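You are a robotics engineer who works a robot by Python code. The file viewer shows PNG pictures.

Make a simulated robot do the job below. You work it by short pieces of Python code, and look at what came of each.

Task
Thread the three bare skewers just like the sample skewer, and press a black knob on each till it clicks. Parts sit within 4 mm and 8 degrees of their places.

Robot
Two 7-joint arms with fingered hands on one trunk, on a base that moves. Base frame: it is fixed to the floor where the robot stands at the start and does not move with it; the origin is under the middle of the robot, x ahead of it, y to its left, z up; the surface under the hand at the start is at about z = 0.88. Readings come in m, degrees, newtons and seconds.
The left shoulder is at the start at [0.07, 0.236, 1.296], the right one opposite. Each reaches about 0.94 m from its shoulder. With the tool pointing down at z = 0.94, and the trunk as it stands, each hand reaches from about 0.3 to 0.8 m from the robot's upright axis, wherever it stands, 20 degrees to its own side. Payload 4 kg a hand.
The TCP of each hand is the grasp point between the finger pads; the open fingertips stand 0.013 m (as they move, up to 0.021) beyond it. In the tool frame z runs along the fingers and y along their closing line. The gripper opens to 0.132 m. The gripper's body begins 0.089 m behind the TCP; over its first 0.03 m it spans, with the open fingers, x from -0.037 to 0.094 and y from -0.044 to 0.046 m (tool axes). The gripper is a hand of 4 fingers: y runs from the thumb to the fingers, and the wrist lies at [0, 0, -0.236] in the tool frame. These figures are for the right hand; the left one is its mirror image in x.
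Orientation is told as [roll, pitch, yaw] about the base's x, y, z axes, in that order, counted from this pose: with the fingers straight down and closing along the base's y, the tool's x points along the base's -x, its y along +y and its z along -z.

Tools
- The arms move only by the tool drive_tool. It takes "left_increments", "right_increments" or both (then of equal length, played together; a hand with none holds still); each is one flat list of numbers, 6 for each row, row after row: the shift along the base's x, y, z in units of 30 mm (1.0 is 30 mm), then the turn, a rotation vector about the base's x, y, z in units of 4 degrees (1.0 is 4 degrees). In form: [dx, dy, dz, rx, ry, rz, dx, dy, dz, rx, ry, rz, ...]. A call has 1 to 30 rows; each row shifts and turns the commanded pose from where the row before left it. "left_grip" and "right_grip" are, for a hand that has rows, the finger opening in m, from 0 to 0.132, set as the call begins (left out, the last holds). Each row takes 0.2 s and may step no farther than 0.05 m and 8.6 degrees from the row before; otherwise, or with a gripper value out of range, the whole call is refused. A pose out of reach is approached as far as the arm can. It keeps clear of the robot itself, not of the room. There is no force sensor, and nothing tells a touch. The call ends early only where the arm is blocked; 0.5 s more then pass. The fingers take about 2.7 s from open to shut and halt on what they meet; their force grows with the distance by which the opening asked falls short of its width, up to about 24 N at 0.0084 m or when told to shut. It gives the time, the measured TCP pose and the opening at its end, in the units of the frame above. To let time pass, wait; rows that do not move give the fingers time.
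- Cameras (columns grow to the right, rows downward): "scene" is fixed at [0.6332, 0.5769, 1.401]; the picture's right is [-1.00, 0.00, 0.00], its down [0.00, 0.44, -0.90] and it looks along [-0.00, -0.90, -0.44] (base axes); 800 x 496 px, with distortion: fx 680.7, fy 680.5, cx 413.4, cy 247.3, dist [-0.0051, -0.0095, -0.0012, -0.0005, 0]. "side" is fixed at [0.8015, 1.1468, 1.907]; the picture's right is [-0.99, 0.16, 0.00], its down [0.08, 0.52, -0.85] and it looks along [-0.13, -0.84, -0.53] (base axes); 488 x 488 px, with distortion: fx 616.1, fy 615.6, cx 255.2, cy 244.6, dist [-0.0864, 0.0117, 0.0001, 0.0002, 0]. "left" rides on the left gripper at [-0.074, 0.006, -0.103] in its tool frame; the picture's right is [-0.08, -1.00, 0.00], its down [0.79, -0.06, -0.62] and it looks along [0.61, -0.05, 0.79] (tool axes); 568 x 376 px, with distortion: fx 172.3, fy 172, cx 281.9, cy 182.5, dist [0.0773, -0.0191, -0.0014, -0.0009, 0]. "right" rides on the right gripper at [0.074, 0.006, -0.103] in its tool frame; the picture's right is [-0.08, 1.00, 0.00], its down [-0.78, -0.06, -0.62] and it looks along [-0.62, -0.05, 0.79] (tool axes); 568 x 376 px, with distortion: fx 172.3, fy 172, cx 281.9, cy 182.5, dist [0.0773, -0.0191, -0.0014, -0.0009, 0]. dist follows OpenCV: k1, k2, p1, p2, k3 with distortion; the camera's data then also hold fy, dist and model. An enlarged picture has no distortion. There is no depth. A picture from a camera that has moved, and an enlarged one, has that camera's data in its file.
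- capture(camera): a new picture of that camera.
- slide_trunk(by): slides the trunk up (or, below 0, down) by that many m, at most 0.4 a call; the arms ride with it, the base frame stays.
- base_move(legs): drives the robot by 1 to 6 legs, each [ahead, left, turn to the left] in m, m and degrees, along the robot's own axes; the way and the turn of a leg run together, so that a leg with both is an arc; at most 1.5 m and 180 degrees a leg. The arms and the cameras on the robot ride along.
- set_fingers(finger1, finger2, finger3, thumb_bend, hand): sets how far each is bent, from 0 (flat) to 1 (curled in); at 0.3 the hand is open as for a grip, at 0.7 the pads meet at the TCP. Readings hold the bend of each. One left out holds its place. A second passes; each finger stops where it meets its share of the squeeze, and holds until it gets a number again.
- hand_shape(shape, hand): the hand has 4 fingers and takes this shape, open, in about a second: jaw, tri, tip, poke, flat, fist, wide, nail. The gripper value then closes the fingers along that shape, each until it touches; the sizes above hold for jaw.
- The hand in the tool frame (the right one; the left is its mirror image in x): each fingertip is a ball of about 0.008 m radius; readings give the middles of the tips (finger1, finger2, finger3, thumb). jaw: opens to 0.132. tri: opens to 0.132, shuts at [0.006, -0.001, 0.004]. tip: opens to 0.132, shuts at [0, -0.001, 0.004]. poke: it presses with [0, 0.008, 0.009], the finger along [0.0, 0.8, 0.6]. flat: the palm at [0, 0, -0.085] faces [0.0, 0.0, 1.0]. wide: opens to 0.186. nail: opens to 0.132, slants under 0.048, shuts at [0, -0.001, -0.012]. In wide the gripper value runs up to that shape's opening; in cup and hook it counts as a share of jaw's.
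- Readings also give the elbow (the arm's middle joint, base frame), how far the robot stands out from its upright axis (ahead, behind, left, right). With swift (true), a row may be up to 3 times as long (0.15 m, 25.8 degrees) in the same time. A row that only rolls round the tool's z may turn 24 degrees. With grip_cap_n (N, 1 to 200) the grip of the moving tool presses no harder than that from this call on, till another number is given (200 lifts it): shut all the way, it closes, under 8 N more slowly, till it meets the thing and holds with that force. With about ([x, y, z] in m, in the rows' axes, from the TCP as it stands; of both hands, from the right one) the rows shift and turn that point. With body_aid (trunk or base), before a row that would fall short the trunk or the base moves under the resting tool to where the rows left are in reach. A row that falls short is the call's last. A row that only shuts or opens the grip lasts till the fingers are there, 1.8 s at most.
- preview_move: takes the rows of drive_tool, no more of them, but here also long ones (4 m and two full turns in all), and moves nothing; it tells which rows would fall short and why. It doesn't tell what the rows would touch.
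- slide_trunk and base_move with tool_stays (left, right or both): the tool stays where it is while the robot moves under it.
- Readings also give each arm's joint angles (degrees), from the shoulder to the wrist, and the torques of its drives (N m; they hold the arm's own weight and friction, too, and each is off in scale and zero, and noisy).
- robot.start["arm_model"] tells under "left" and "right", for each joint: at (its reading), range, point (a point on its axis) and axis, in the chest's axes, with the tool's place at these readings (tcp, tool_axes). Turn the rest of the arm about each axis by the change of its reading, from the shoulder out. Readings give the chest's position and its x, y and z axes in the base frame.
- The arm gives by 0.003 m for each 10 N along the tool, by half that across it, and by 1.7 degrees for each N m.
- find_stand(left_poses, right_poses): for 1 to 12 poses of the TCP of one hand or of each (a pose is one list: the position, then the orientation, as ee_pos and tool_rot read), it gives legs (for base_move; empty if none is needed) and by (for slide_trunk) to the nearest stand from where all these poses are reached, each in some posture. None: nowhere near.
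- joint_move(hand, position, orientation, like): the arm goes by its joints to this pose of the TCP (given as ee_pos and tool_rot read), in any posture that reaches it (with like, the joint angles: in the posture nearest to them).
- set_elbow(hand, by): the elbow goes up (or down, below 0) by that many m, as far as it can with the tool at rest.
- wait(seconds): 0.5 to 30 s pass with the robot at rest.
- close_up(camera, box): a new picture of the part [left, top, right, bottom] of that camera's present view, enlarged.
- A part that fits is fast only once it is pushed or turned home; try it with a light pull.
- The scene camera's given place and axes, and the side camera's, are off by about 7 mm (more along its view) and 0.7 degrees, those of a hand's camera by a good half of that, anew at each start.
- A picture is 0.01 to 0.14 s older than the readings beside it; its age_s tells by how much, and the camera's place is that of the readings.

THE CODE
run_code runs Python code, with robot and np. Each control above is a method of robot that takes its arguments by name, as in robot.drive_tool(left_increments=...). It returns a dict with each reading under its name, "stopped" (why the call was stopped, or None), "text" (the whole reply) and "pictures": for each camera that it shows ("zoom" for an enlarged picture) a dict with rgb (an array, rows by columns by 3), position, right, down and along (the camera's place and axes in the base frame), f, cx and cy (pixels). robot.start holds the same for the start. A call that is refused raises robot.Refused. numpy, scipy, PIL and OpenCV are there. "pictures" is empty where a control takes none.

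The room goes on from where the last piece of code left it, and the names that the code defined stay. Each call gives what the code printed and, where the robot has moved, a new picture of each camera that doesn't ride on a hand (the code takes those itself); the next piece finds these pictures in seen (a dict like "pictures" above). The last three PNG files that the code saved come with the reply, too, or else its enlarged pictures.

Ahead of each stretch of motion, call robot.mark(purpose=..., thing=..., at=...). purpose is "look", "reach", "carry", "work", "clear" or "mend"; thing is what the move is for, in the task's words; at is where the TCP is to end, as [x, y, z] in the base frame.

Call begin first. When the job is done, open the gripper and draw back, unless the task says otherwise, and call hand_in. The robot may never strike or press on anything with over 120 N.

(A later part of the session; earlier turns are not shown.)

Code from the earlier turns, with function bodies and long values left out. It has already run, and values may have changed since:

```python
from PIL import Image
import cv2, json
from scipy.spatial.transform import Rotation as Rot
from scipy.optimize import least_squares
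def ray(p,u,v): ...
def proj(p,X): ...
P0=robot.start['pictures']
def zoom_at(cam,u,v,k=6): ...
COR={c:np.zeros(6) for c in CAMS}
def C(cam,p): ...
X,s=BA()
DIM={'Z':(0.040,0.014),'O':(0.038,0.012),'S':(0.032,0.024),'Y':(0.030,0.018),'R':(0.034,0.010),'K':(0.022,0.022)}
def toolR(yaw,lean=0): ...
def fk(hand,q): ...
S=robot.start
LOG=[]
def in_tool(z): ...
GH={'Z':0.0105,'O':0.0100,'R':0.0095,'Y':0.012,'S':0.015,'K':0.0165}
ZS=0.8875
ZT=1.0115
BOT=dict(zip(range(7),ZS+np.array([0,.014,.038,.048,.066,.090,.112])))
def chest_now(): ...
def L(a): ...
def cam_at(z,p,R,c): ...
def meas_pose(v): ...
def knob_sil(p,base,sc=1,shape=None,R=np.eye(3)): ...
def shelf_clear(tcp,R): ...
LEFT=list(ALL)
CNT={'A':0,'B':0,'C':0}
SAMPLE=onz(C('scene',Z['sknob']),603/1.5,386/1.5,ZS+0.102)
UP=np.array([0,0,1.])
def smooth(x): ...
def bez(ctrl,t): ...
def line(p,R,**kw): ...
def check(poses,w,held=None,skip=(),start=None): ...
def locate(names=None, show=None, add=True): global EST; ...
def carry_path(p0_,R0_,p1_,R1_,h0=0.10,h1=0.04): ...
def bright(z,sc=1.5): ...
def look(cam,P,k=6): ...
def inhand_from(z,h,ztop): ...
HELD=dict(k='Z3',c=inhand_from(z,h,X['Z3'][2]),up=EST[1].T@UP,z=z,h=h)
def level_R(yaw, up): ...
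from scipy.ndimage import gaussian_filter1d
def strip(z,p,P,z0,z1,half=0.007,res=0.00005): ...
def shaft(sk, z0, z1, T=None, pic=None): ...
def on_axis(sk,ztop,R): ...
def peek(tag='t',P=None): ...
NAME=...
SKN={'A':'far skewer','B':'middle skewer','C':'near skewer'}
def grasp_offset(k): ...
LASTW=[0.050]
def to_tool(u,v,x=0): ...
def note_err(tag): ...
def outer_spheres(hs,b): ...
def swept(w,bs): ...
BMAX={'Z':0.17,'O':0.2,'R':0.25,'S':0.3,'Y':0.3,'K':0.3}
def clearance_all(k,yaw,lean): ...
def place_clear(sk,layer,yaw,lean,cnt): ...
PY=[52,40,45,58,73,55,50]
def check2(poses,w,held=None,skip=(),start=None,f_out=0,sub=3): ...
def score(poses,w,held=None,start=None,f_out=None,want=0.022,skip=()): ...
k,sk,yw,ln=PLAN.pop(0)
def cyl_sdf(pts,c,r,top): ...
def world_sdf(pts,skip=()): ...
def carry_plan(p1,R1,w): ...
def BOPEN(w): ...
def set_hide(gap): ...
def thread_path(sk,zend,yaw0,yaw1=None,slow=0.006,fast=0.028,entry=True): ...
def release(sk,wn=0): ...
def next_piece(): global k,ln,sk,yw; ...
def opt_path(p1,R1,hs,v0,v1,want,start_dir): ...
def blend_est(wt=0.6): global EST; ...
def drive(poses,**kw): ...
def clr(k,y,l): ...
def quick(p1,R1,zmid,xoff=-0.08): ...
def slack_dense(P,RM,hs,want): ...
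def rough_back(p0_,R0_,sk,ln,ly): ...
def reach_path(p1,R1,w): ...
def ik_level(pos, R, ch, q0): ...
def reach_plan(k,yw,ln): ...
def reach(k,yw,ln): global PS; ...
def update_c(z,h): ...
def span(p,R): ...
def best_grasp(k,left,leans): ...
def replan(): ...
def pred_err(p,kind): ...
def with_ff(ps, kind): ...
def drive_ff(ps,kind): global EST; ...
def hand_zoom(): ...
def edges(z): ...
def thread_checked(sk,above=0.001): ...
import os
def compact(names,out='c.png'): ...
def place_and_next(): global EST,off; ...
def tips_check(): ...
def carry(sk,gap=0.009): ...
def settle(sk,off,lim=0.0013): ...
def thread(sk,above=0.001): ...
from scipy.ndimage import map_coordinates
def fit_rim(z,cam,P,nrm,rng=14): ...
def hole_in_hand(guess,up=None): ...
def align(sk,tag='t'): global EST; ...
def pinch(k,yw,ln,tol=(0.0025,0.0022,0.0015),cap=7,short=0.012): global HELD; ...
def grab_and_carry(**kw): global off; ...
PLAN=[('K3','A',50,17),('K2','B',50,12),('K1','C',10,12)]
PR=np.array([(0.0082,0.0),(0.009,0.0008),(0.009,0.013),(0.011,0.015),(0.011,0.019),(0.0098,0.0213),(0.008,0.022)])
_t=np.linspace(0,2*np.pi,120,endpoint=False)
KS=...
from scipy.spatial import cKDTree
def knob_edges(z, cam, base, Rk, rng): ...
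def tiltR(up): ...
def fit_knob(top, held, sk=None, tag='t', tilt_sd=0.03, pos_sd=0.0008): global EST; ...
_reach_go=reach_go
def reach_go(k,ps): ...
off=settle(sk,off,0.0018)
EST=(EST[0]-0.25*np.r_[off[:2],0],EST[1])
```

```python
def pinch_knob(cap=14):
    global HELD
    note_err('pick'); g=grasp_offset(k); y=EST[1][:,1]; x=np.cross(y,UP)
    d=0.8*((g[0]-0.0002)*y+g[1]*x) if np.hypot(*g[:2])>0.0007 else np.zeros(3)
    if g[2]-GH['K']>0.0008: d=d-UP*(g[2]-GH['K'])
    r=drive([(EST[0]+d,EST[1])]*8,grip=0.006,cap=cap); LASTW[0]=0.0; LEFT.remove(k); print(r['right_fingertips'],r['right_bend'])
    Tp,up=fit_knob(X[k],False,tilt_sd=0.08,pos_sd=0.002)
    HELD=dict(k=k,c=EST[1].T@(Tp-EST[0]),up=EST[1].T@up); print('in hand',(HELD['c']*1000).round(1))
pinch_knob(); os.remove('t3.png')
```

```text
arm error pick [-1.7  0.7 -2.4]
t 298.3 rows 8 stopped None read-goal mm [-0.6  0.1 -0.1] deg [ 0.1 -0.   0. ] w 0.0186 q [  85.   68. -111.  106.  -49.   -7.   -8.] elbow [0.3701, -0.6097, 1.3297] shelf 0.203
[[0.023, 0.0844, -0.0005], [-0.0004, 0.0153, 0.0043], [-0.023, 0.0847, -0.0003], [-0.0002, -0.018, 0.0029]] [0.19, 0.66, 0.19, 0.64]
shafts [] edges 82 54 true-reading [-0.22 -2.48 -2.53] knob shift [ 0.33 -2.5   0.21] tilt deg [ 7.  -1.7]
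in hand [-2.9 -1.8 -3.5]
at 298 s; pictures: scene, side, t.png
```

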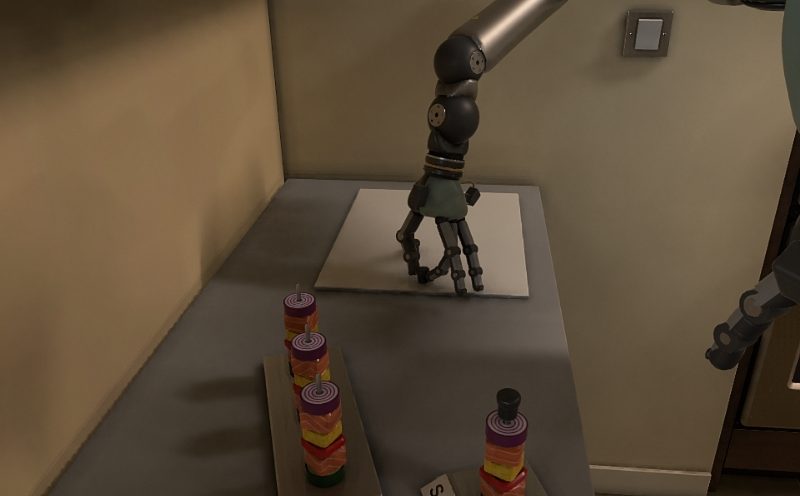

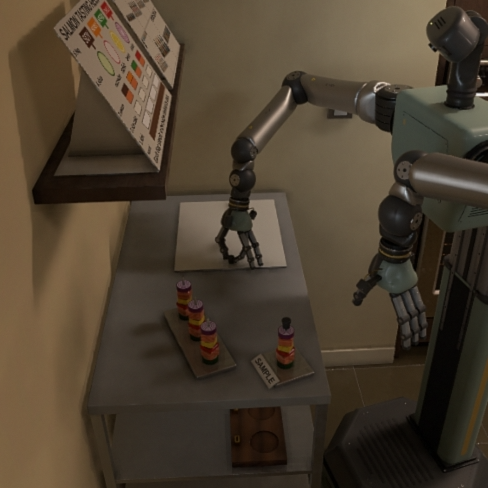

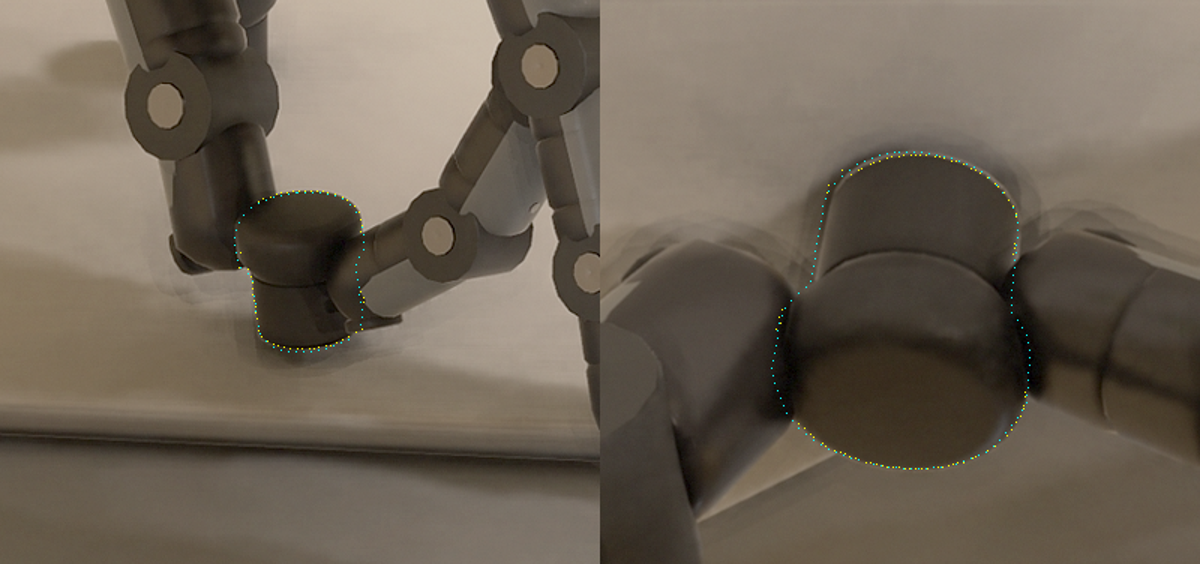

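```python
HELD['c']=np.array([-0.0015,-0.0018,-0.001]); HELD['up']=EST[1].T@(np.array([0.08,-0.05,1])/np.linalg.norm([0.08,-0.05,1]))
Tp,up=fit_knob(HELD['c'],True,tilt_sd=0.08,pos_sd=0.003); print(Tp-X[k],(EST[1].T@(Tp-EST[0])*1000).round(1))
zs=look('scene',Tp-0.012*up); zh=zoom_at('right',*proj(in_tool(P0['right']),HELD['c']-0.012*HELD['up'])[0])
f_=lambda z:np.clip((z['rgb']/255.)**0.6*420-40,0,255).astype(np.uint8)
Image.fromarray(np.hstack([cv2.resize(f_(zs)[150:350,300:500],(600,600),interpolation=cv2.INTER_CUBIC),cv2.resize(f_(zh)[50:350,134:434],(600,600),interpolation=cv2.INTER_CUBIC)])).save('t2.png')
```

```text
shafts [] edges 84 54 true-reading [-0.25  0.22 -0.3 ] knob shift [0.34 0.49 2.58] tilt deg [ 6.3 -2.8]
[0.00022092 0.00024147 0.00226228] [-2.8 -1.8 -3.3]
at 298 s; pictures: t.png, t2.png
```

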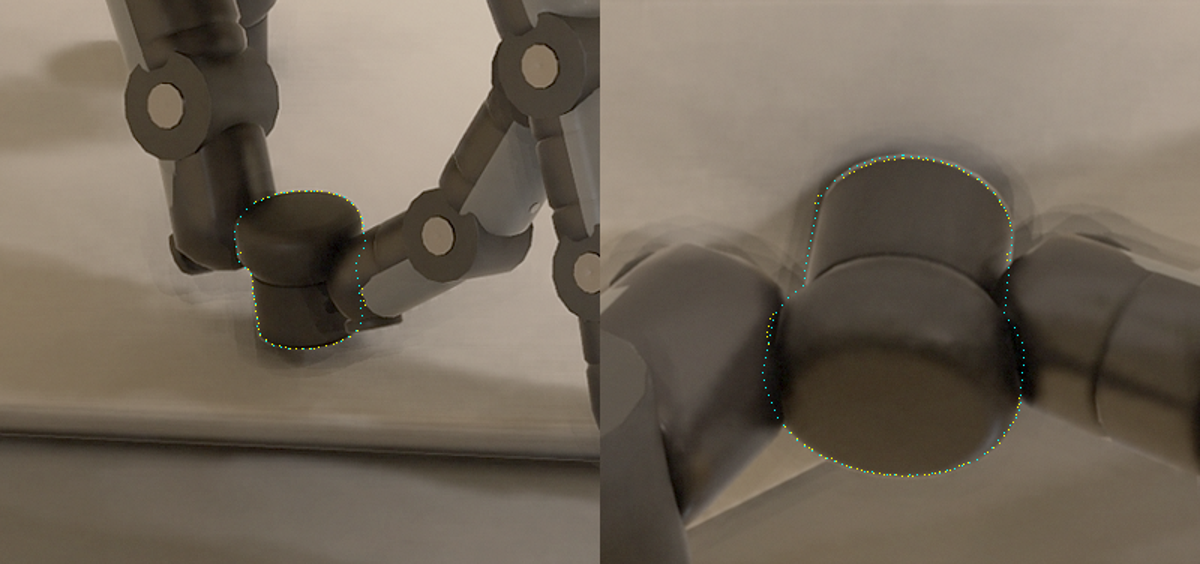

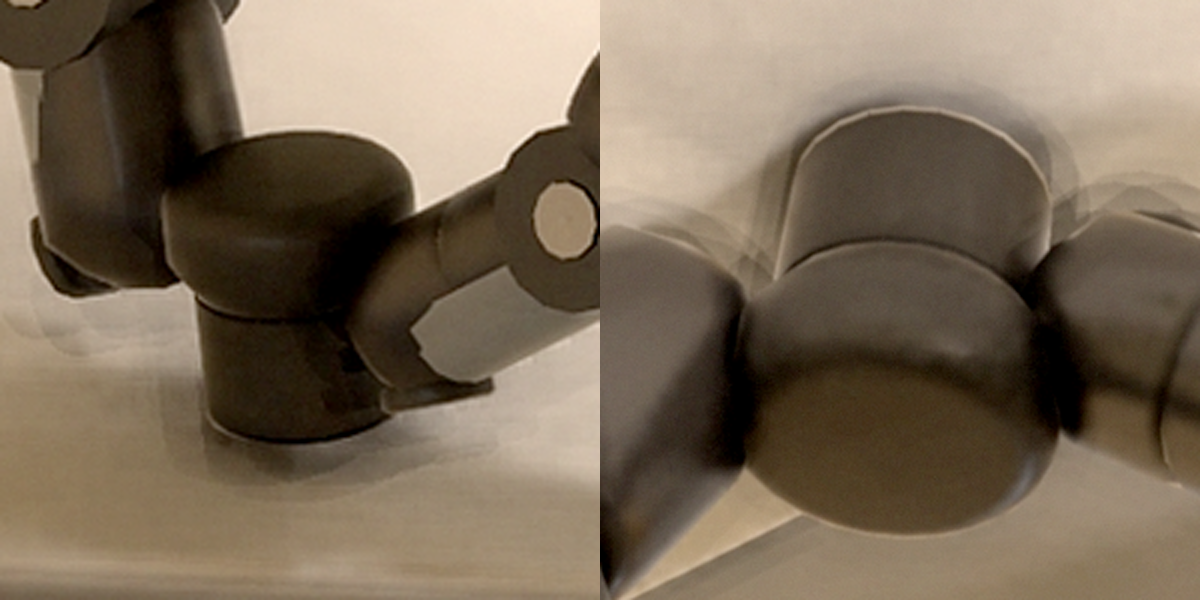

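```python
HELD['c']=EST[1].T@(Tp-EST[0]); HELD['up']=EST[1].T@up; BMAX['K']=0.25
def align_knob(sk,tag='t'):
    HELD['hide']=0.008
    Tp,up=fit_knob(HELD['c'],True,sk,tag,tilt_sd=0.03,pos_sd=0.001)
    HELD['c']=EST[1].T@(Tp-EST[0]); HELD['up']=EST[1].T@up; b=Tp-0.022*up; off=b-X[sk]
    print('in hand',(HELD['c']*1000).round(1),'mouth - tip mm',(off*1000).round(2),'top - tip',((Tp-X[sk])*1000).round(2)); return off
carry(sk); off=align_knob(sk); note_err('hover'+sk); os.remove('t2.png')
```

```text
path 0.331 m, top z 1.066, slack 1.0 floor [('floor', 1.8), ('A', 8.9), ('B', 28.2), ('As', 29.7), ('Bs', 37.2)]
t 302.1 rows 14 stopped None read-goal mm [-0.2  0.1  1.8] deg [ 0.   0.1 -0.2] w 0.0185 q [  98.   27. -106.   81.  -62.   -2.   12.] elbow [0.5069, -0.4105, 1.3883] shelf 0.057
tips [[0.0228, 0.0796, 0.0028], [-0.0004, 0.0153, 0.0043], [-0.0229, 0.0786, 0.0027], [-0.0002, -0.018, 0.0029]] [0.26, 0.66, 0.26, 0.64]
shafts ['A', 'B'] edges 110 76 true-reading [ 0.93 -0.6  -0.87] knob shift [ 0.06  0.34 -0.31] tilt deg [-0.6 -0.6]
in hand [-3.  -1.5 -2.9] mouth - tip mm [-0.33  0.74  9.04] top - tip [-0.57  0.5  31.04]
arm error hoverA [-1.8  0.1 -2.1]
at 302 s; pictures: scene, side, t.png
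```

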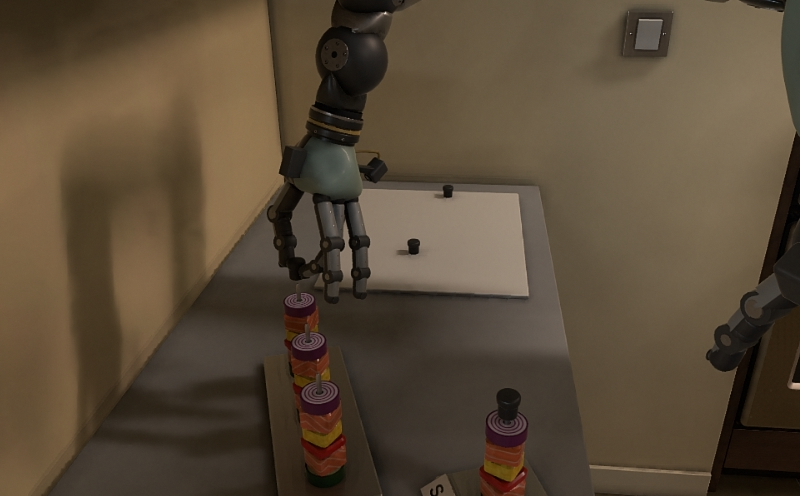

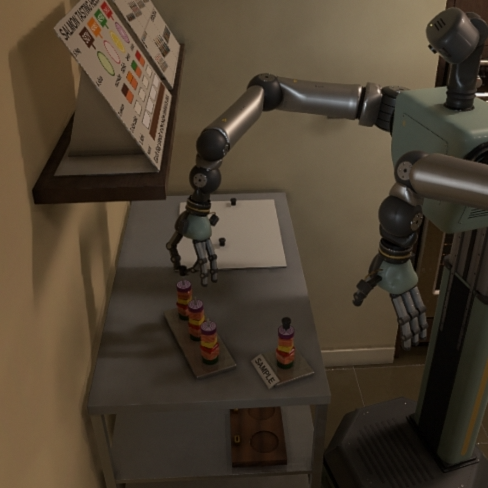

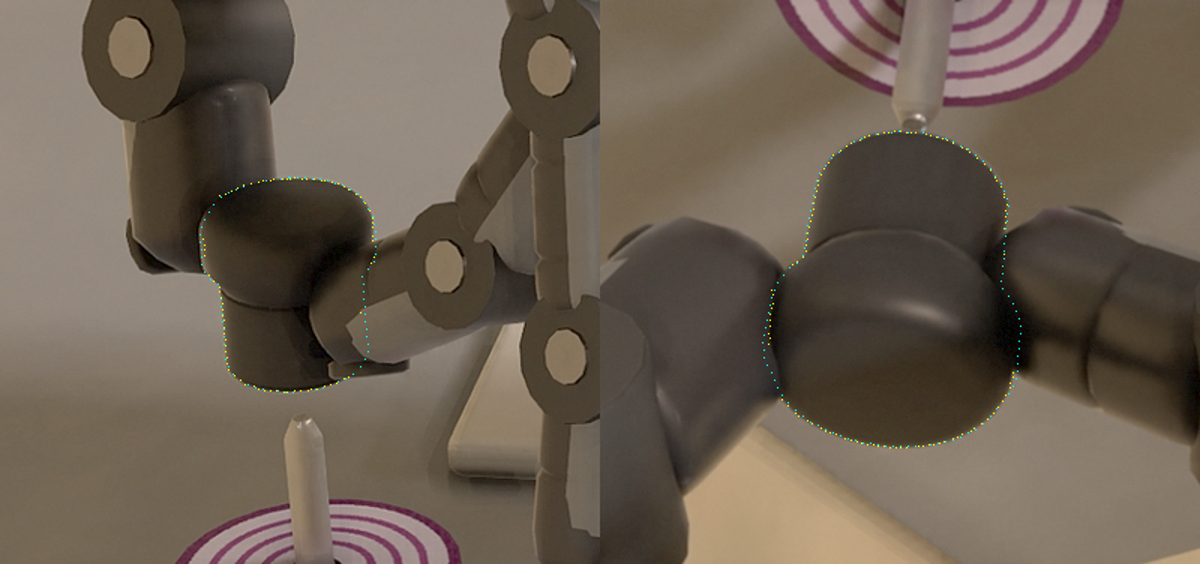

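```python
import inspect
print(SAMPLE, DIM, BOT, X)
z1=look('scene',X['A']+UP*0.012); z2=look('scene',np.r_[SAMPLE[:2],ZT])
Image.fromarray(np.hstack([bright(z1,1)[:, 150:650],bright(z2,1)[:,150:650]])).save('a.png')
peek('b')
```

```text
[0.55031042 0.09175214 0.99336636] {'Z': (0.04, 0.014), 'O': (0.038, 0.012), 'S': (0.032, 0.024), 'Y': (0.03, 0.018), 'R': (0.034, 0.01), 'K': (0.022, 0.022)} {0: np.float64(0.8913663579972412), 1: np.float64(0.9053663579972412), 2: np.float64(0.9293663579972412), 3: np.float64(0.9393663579972412), 4: np.float64(0.9573663579972411), 5: np.float64(0.9813663579972411), 6: np.float64(1.0033663579972412)} {'A': array([ 0.76892281, -0.12779534,  1.01533471]), 'Ab': array([ 0.76894561, -0.12780532,  0.89160149]), 'B': array([ 0.74639394, -0.04038724,  1.01537208]), 'Bb': array([ 0.74643184, -0.04040362,  0.891588  ]), 'C': array([0.72393202, 0.04693852, 1.01539228]), 'Cb': array([0.72398917, 0.04695235, 0.89157171]), 'O1': array([ 0.67932595, -0.62966645,  0.89949157]), 'O2': array([ 0.5038495 , -0.45188275,  0.89950776]), 'O3': array([ 0.50574254, -0.36405062,  0.89946975]), 'R1': array([ 0.59085173, -0.66584433,  0.89743524]), 'R2': array([ 0.49162111, -0.66795406,  0.89744898]), 'R3': array([ 0.72541341, -0.50209635,  0.8973803 ]), 'S1': array([ 0.64667044, -0.69555736,  0.9114637 ]), 'S2': array([ 0.48504093, -0.58455708,  0.91146873]), 'S3': array([ 0.71038232, -0.55777534,  0.9113619 ]), 'S4': array([ 0.64918997, -0.52779047,  0.91136439]), 'S5': array([ 0.59111349, -0.51479876,  0.91136255]), 'S6': array([ 0.52801578, -0.52705173,  0.91142834]), 'Y1': array([ 0.70347858, -0.69348501,  0.90541505]), 'Y2': array([ 0.46854344, -0.52489978,  0.90542686]), 'Y3': array([ 0.69402853, -0.39151147,  0.90534921]), 'Z1': array([ 0.60123288, -0.60564037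,  0.90156132]), 'Z2': array([ 0.7134613 , -0.44847693,  0.90148136]), 'Z3': array([ 0.57520248, -0.40801912,  0.90151627]), 'K1': array([ 0.56205796, -0.71850903,  0.90944074]), 'K2': array([ 0.63238008, -0.4646619 ,  0.90944074]), 'K3': array([ 0.61932124, -0.35965113,  0.90943409])}
at 302 s; pictures: a.png, b.png
```

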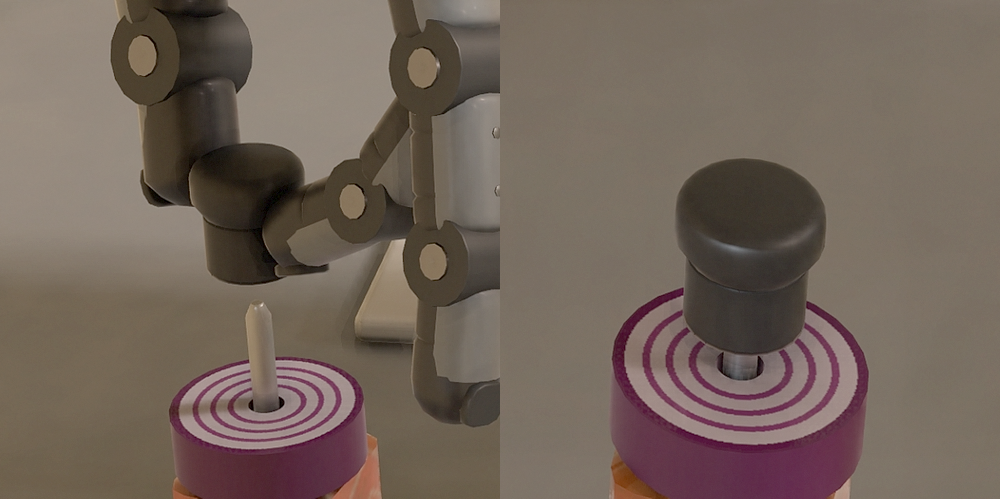

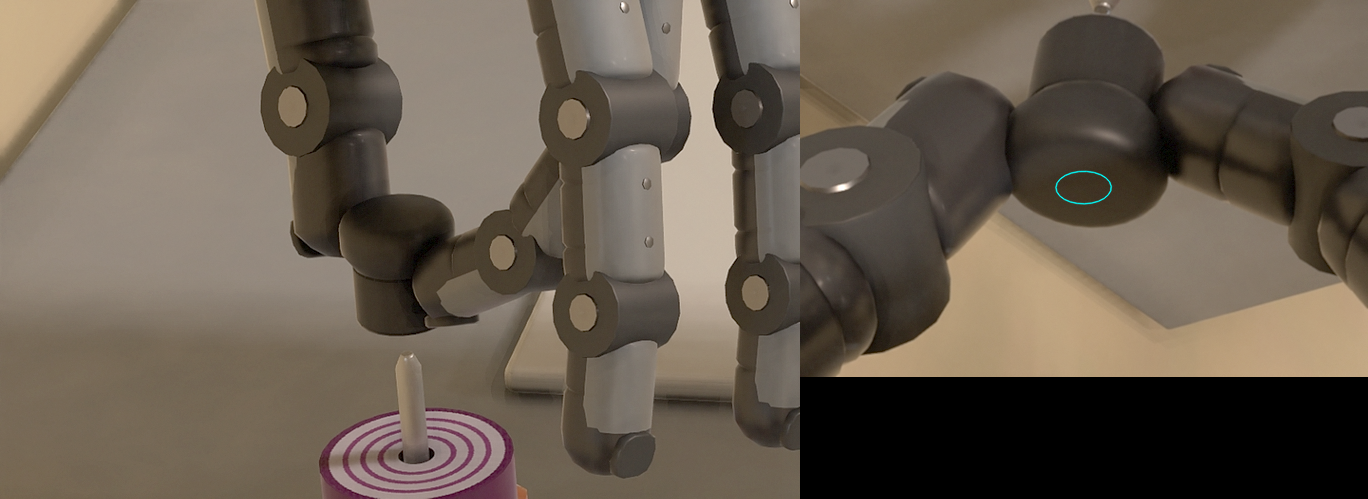

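```python
EST=(EST[0]-0.25*np.r_[off[:2],0],EST[1])
R=level_R(PY[6],HELD['up']); print(np.degrees(Rot.from_matrix(R@EST[1].T).as_rotvec()).round(2))
ps=[(on_axis('A',ZT+0.022+g,R),R) for g in (0.006,0.0025,-0.0005,-0.003,-0.005)]
robot.mark(purpose='carry',thing=NAME['K']+' onto the '+SKN['A'],at=L(ps[-1][0]))
r=drive(ps)
print(r['right_fingertips'],r['right_bend'],r['right_joint torques'] if 'right_joint torques' in r else [k_ for k_ in r if 'orq' in k_])
c0=HELD['c'].copy(); HELD['hide']=0.02
E_=EST
Tp,up=fit_knob(HELD['c'],True,'A','t',tilt_sd=0.05,pos_sd=0.002)
print('top - tip',((Tp-X['A'])*1000).round(2),'in hand',(EST[1].T@(Tp-EST[0])*1000).round(2),(c0*1000).round(2),'est change',((EST[0]-E_[0])*1000).round(2))
```

```text
[-0.61  0.61  0.14]
t 303.5 rows 5 stopped None read-goal mm [-1.4 -0.2 -0.3] deg [ 0.1 -0.1 -0.2] w 0.0185 q [  97.   27. -106.   80.  -62.   -2.   11.] elbow [0.5066, -0.4048, 1.381] shelf 0.060
[[0.0228, 0.0796, 0.0028], [-0.0004, 0.0153, 0.0043], [-0.0229, 0.0786, 0.0027], [-0.0002, -0.018, 0.0029]] [0.26, 0.66, 0.26, 0.64] [24.79, 1.81, 5.14, -2.65, 0.6, 0.03, -0.13]
shafts [] edges 107 73 true-reading [ 0.21  0.29 -0.31] knob shift [-0.07 -0.12  0.09] tilt deg [-0.  -0.3]
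top - tip [-0.77  0.14 16.31] in hand [-2.91 -1.57 -3.05] [-3.01 -1.54 -2.93] est change [-0.7   0.27 -0.82]
at 304 s; pictures: scene, side, t.png
```

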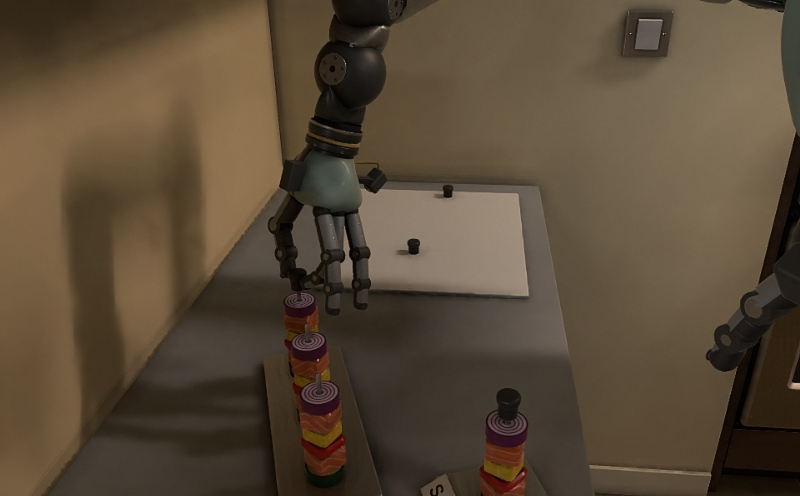

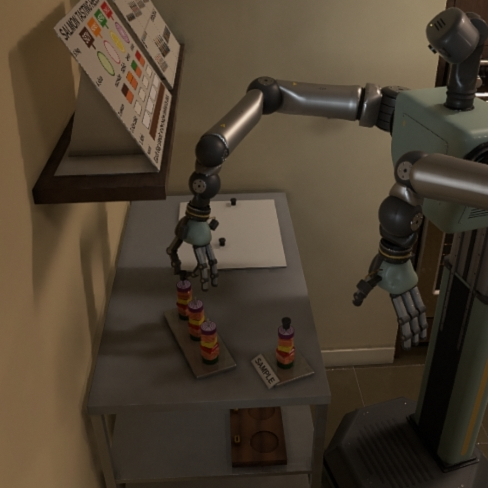

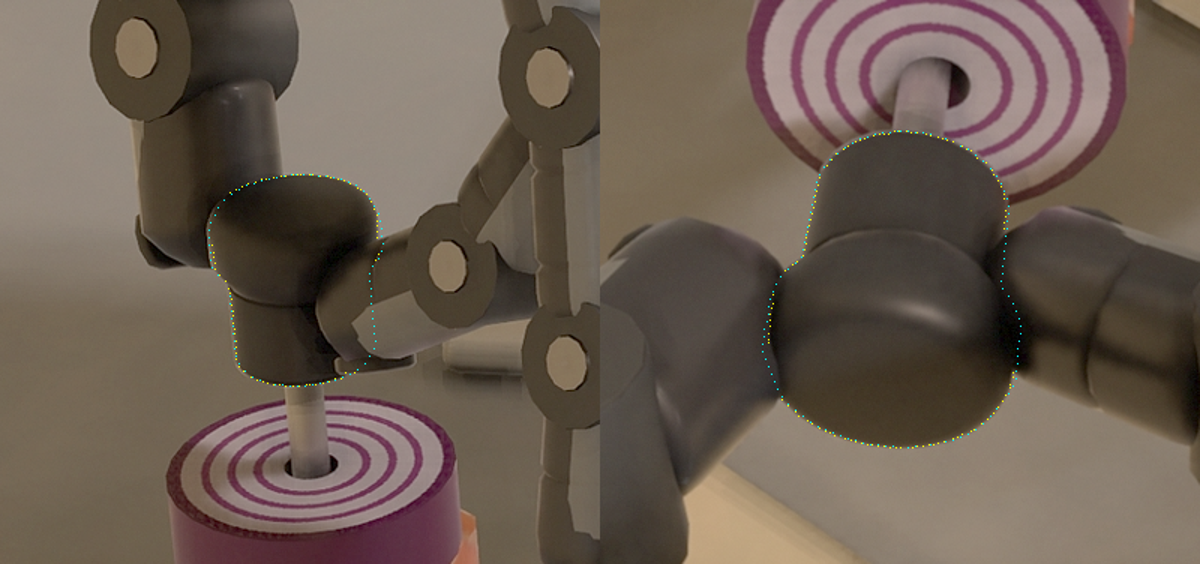

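```python
HELD['c']=EST[1].T@(Tp-EST[0]); HELD['up']=EST[1].T@up
R=EST[1]; p0=EST[0].copy(); lat=np.r_[-(Tp-X['A'])[:2]*0.6,0]; h0=(Tp-X['A'])[2]
ps=[(p0+lat+UP*(z-h0),R) for z in (0.0135,0.011,0.0085,0.0065,0.005,0.005)]
robot.mark(purpose='work',thing='press the '+NAME['K']+' home on the '+SKN['A'],at=L(ps[-1][0]))
tq0=np.array(S['right_joint torques']) if 'right_joint torques' in S else None
r=drive(ps,cap=20)
kq=[k_ for k_ in r if 'orq' in k_]; print(kq,[r[k_] for k_ in kq])
print(r['right_fingertips'],r['right_bend'])
c0=HELD['c'].copy(); E_=EST; CMDP=EST
Tp,up=fit_knob(HELD['c'],True,'A','t',tilt_sd=0.05,pos_sd=0.003)
print('top - tip',((Tp-X['A'])*1000).round(2),'in hand',(EST[1].T@(Tp-EST[0])*1000).round(2),(c0*1000).round(2),'est change',((EST[0]-E_[0])*1000).round(2))
```

```text
t 304.8 rows 6 stopped None read-goal mm [ 0.9 -0.3  4.8] deg [-0.1 -0.4 -0.1] w 0.0182 q [  96.   26. -106.   79.  -61.   -2.   11.] elbow [0.5072, -0.4034, 1.3762] shelf 0.064
['left_joint torques', 'right_joint torques'] [[12.07, -8.24, 5.09, -2.64, 0.09, -0.17, -0.3], [20.01, 0.53, 2.44, -2.53, 0.24, 0.52, -0.13]]
[[0.0227, 0.0772, 0.0029], [-0.0004, 0.0153, 0.0043], [-0.0232, 0.077, 0.003], [0.0001, -0.0167, 0.0022]] [0.27, 0.66, 0.27, 0.65]
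shafts [] edges 103 66 true-reading [ 0.11  0.15 -0.12] knob shift [-1.44  0.69  1.22] tilt deg [-1.2  1.7]
top - tip [-0.8   1.32 11.26] in hand [-2.96 -0.19 -4.5 ] [-2.91 -1.57 -3.05] est change [0.97 0.58 5.03]
at 305 s; pictures: scene, side, t.png
```

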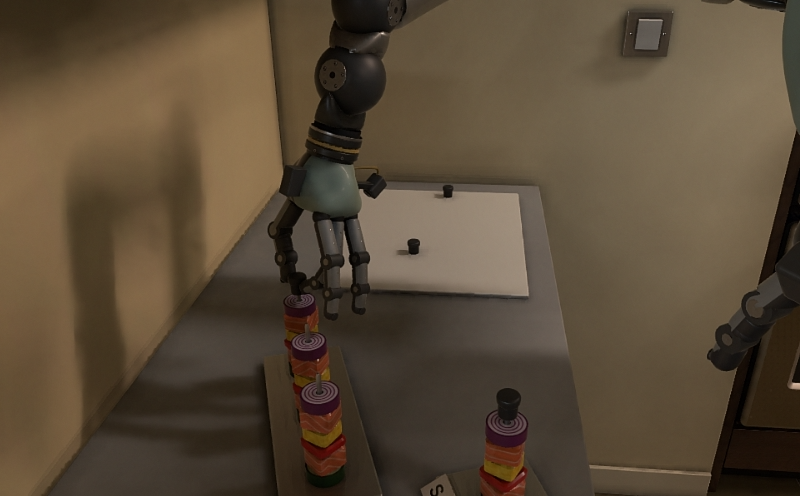

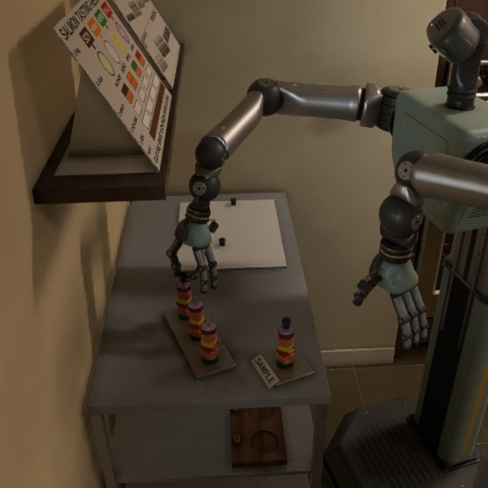

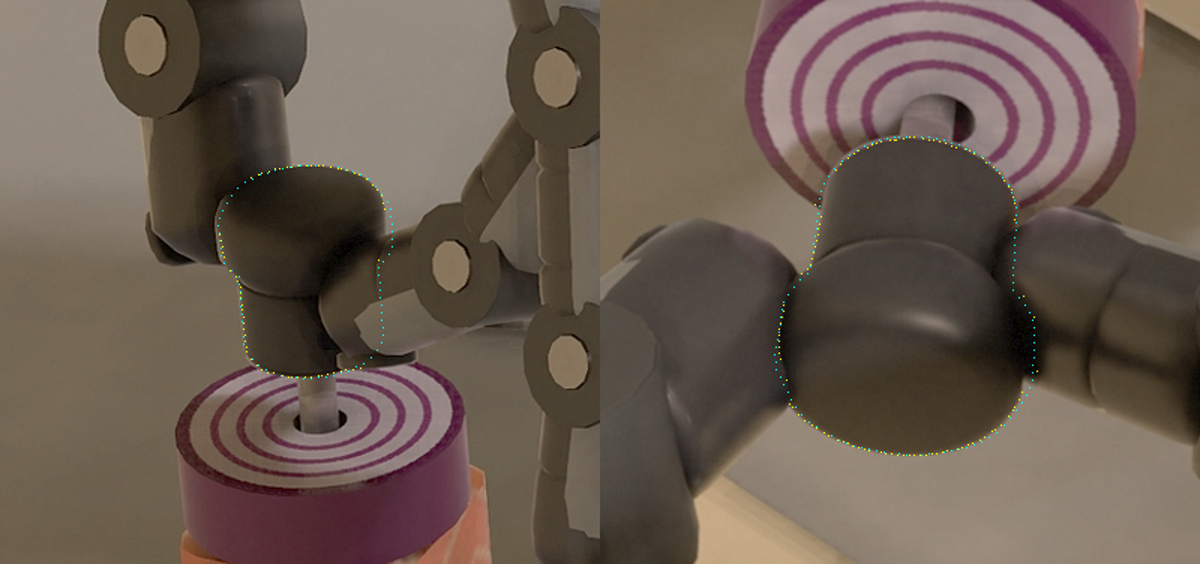

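```python
def fit_scene(top,tag='s',sd=0.0003,tilt_sd=0.01):
    zs=look('scene',top-0.012*UP); ps=C('scene',zs); x=np.zeros(5)
    for rng in (10,6,4):
        Tp=top+x[:3]; up=Rot.from_rotvec([x[3],x[4],0]).as_matrix()@UP
        E=knob_edges(zs,ps,Tp-0.022*up,tiltR(up),rng)
        def f(x):
            Tp=top+x[:3]; up=Rot.from_rotvec([x[3],x[4],0]).as_matrix()@UP
            P3,uv,n=E; e=((proj(ps,P3@tiltR(up).T+Tp-0.022*up)-uv)*n).sum(1)
            return np.r_[x[:2]/sd,x[3:]/tilt_sd,np.sign(e)*np.sqrt(np.log1p((e/1.2)**2))*0.6]
        x=least_squares(f,x,x_scale=[1e-3]*3+[0.02]*2).x
    Tp=top+x[:3]; up=Rot.from_rotvec([x[3],x[4],0]).as_matrix()@UP
    im=bright(zs,1); m=knob_sil(ps,Tp-0.022*up,1,im.shape[:2],tiltR(up)); cs,_=cv2.findContours((m>127).astype(np.uint8),cv2.RETR_EXTERNAL,cv2.CHAIN_APPROX_NONE)
    for q in max(cs,key=len)[::5,0]: im[min(q[1],im.shape[0]-1),q[0]]=(0,255,255)
    t=np.linspace(0,2*np.pi,90)
    for q in proj(ps,np.c_[top[0]+0.019*np.cos(t),top[1]+0.019*np.sin(t),0*t+ZS+0.102]).round().astype(int):
        if 0<=q[1]<im.shape[0] and 0<=q[0]<im.shape[1]: im[q[1],q[0]]=(0,255,0)
    print('shift mm',(x[:3]*1000).round(2),'top - ZT mm',round((Tp[2]-ZT)*1000,2),'tilt',np.degrees(up[:2]).round(1),'edges',len(E[0]))
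    return Tp,up,im[:,150:650]
a=fit_scene(np.r_[SAMPLE[:2],ZT+0.010],sd=0.00005); b=fit_scene(np.r_[X['A'][:2],ZT+0.011],sd=0.0003,tilt_sd=0.03)
Image.fromarray(np.hstack([a[2],b[2]])).resize((1500,748),Image.BICUBIC).save('a.png')
```

```text
shift mm [ 0.03 -0.   -0.51] top - ZT mm 9.49 tilt [-0.4 -0.3] edges 123
shift mm [-0.08  0.01 -0.37] top - ZT mm 10.63 tilt [0.6 1.1] edges 70
at 305 s; pictures: a.png
```

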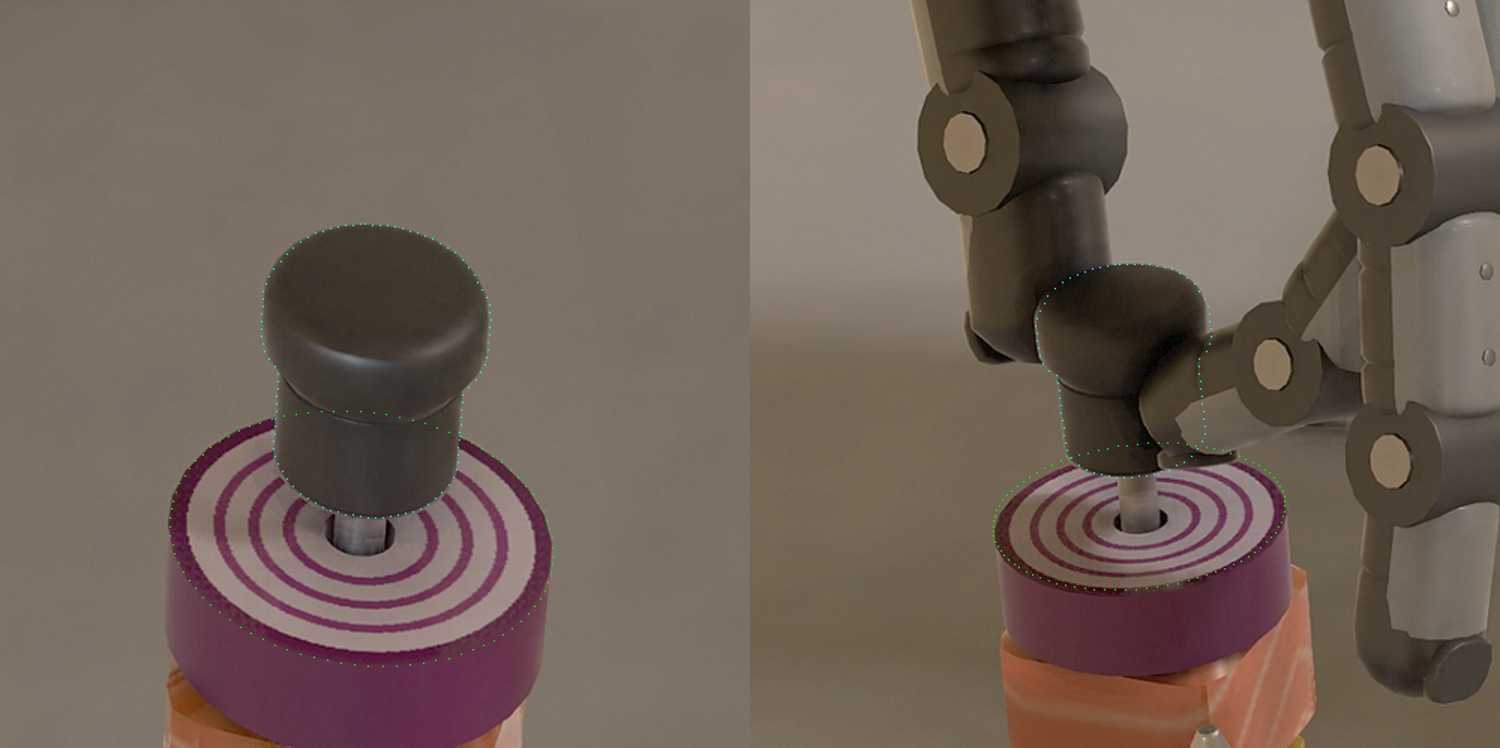

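```python
HELD['c']=EST[1].T@(Tp-EST[0]); HELD['up']=EST[1].T@up
R=EST[1]; p0=EST[0].copy(); lat=np.array([0.0005,-0.0008,0]); SINK=0.005
ps=[(p0+lat*f_-UP*z,R) for f_,z in ((0.6,0.0015),(1,0.003),(1,0.004),(1,0.004))]
r=drive(ps,cap=24); SINK+=0.004
print(r['right_joint torques'],r['right_fingertips'],r['right_bend'])
def knob_state(tag='t'):
    global Tp,up
    c0=HELD['c'].copy(); E_=EST
    Tp,up=fit_knob(HELD['c'],True,sk,tag,tilt_sd=0.05,pos_sd=0.003)
    HELD['c']=EST[1].T@(Tp-EST[0]); HELD['up']=EST[1].T@up
    print('top - tip',((Tp-X[sk])*1000).round(2),'in hand',(HELD['c']*1000).round(2),'was',(c0*1000).round(2),'est change',((EST[0]-E_[0])*1000).round(2))
    b=fit_scene(np.r_[X[sk][:2],Tp[2]],sd=0.0003,tilt_sd=0.03); Image.fromarray(b[2]).resize((750,748),Image.BICUBIC).save('a.png')
    return EST[0]-E_[0]
knob_state()
```

```text
t 305.7 rows 4 stopped None read-goal mm [ 0.3 -0.5  1.7] deg [ 0.1 -0.1  0.1] w 0.0189 q [  96.   27. -106.   79.  -61.   -2.   10.] elbow [0.5088, -0.4051, 1.3757] shelf 0.065
[18.05, 1.25, 1.46, -2.47, -0.08, 0.45, -0.17] [[0.0227, 0.0772, 0.0029], [-0.0004, 0.0153, 0.0043], [-0.0232, 0.077, 0.003], [0.0004, -0.0156, 0.0013]] [0.27, 0.67, 0.27, 0.65]
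shafts [] edges 106 63 true-reading [ 0.12  0.15 -0.14] knob shift [-0.55  0.09  0.95] tilt deg [-1.5  2.1]
top - tip [-0.64  0.54 10.08] in hand [-3.01  0.18 -5.55] was [-2.96 -0.19 -4.5 ] est change [ 0.22 -0.07  1.87]
shift mm [ 0.01  0.02 -0.25] top - ZT mm 9.8 tilt [0.7 1.3] edges 67
at 306 s; pictures: scene, side, t.png, a.png
```

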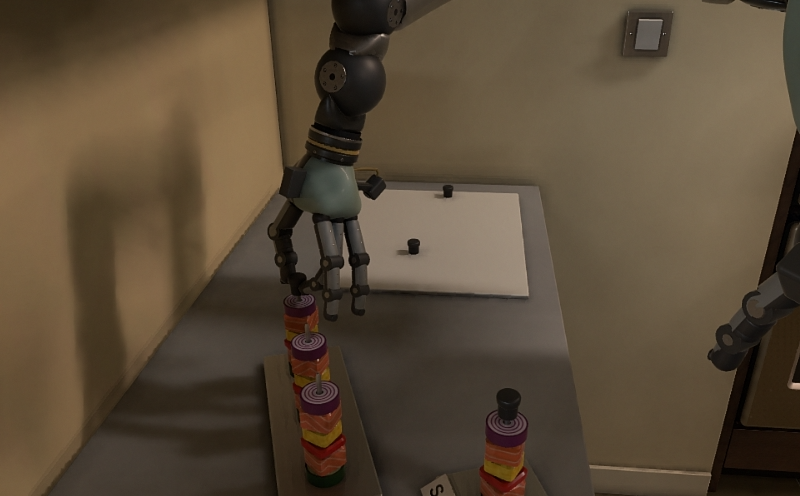

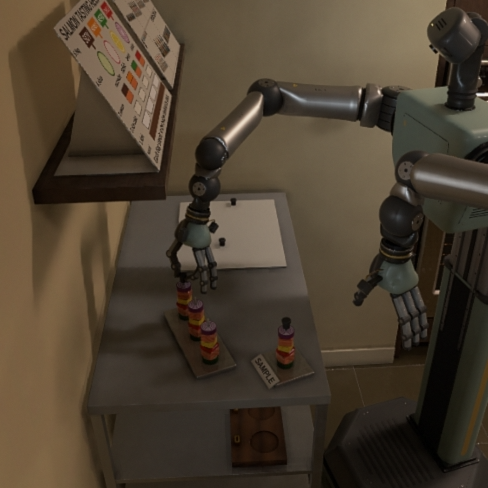

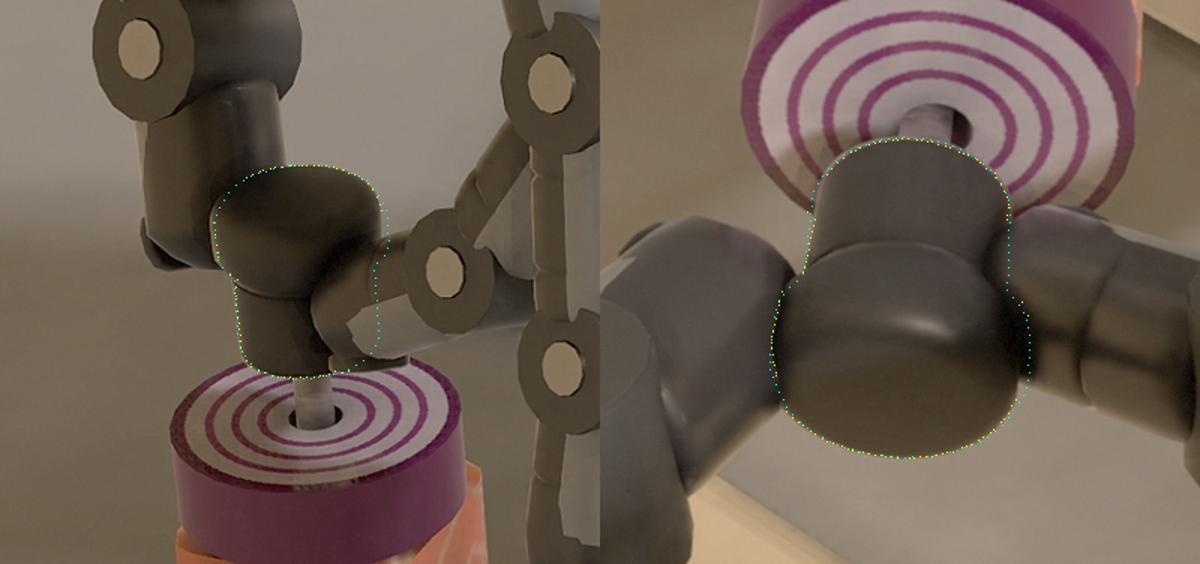

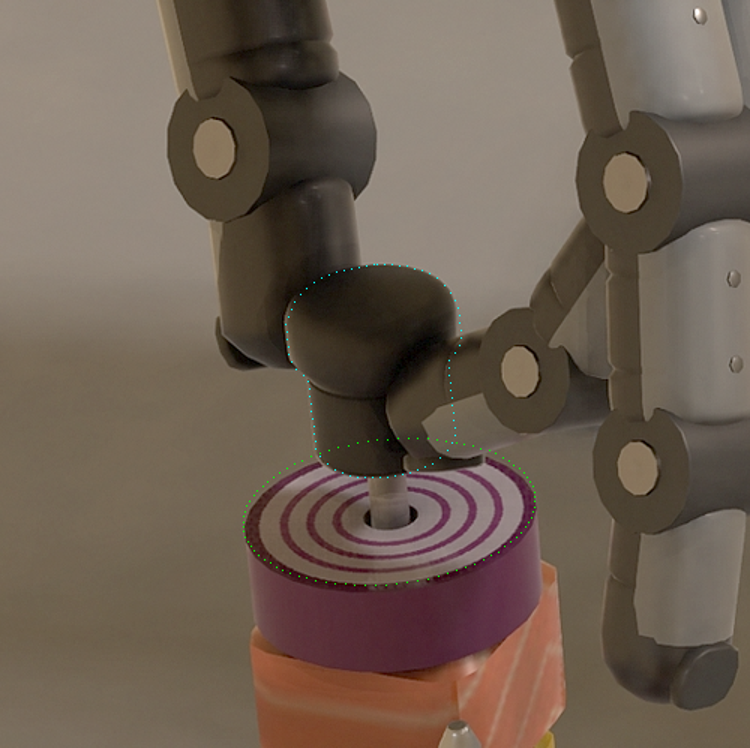

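```python
def force_from(t0,t1,q):
    c=chest_now(); J=[]
    f0=fk('right',q); 
    p0=np.array(f0[0])
    for i in range(7):
        q2=np.array(q,float); q2[i]+=0.01; J.append(c[1]@(np.array(fk('right',q2)[0])-p0)/np.radians(0.01))
    J=np.array(J); F=np.linalg.lstsq(J,-(np.array(t1)-np.array(t0)),rcond=None)[0]; return F.round(1),(J@F+(np.array(t1)-np.array(t0))).round(2)
T0=[24.79, 1.81, 5.14, -2.65, 0.6, 0.03, -0.13]
try: print(force_from(T0,S['right_joint torques'],S['right_joint angles']))
except Exception as e: print('ERR',e)
R=EST[1]; p0=EST[0].copy()
ps=[(p0-UP*z,R) for z in (0.0015,0.003,0.003)]
r=drive(ps); SINK=0.005+0.0019
print(r['right_joint torques'],r['right_fingertips'],r['right_bend'])
try: print(force_from(T0,S['right_joint torques'],S['right_joint angles']))
except Exception as e: print('ERR',e)
SINK+=knob_state()[2]; print(SINK)
```

```text
(array([-1.9, -1.2, 11.9]), array([-0.06, -0.09,  0.12, -0.25, -0.2 ,  0.17, -0.04]))
t 306.4 rows 3 stopped None read-goal mm [-0.7  0.3  3.7] deg [ 0.2 -0.2 -0.1] w 0.0189 q [  96.   26. -106.   79.  -60.   -2.   10.] elbow [0.5069, -0.4028, 1.3734] shelf 0.064
[15.83, 0.64, 0.63, -2.57, -0.16, 0.46, -0.18] [[0.0227, 0.0772, 0.0029], [-0.0004, 0.0153, 0.0043], [-0.0232, 0.077, 0.003], [0.0004, -0.0156, 0.0013]] [0.27, 0.67, 0.27, 0.65]
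(array([-3.5, -2.6, 16.3]), array([-0.14, -0.19,  0.29, -0.42, -0.45,  0.15, -0.05]))
shafts [] edges 106 60 true-reading [ 0.02  0.4  -0.6 ] knob shift [0.24 0.13 0.32] tilt deg [-1.1  1.8]
top - tip [-0.65  0.92 10.23] in hand [-3.34  0.04 -5.76] was [-3.01  0.18 -5.55] est change [-0.24  0.27  2.82]
shift mm [-0.03  0.02 -0.44] top - ZT mm 9.76 tilt [0.7 1.5] edges 67
0.009724128219120592
at 306 s; pictures: scene, side, t.png, a.png
```

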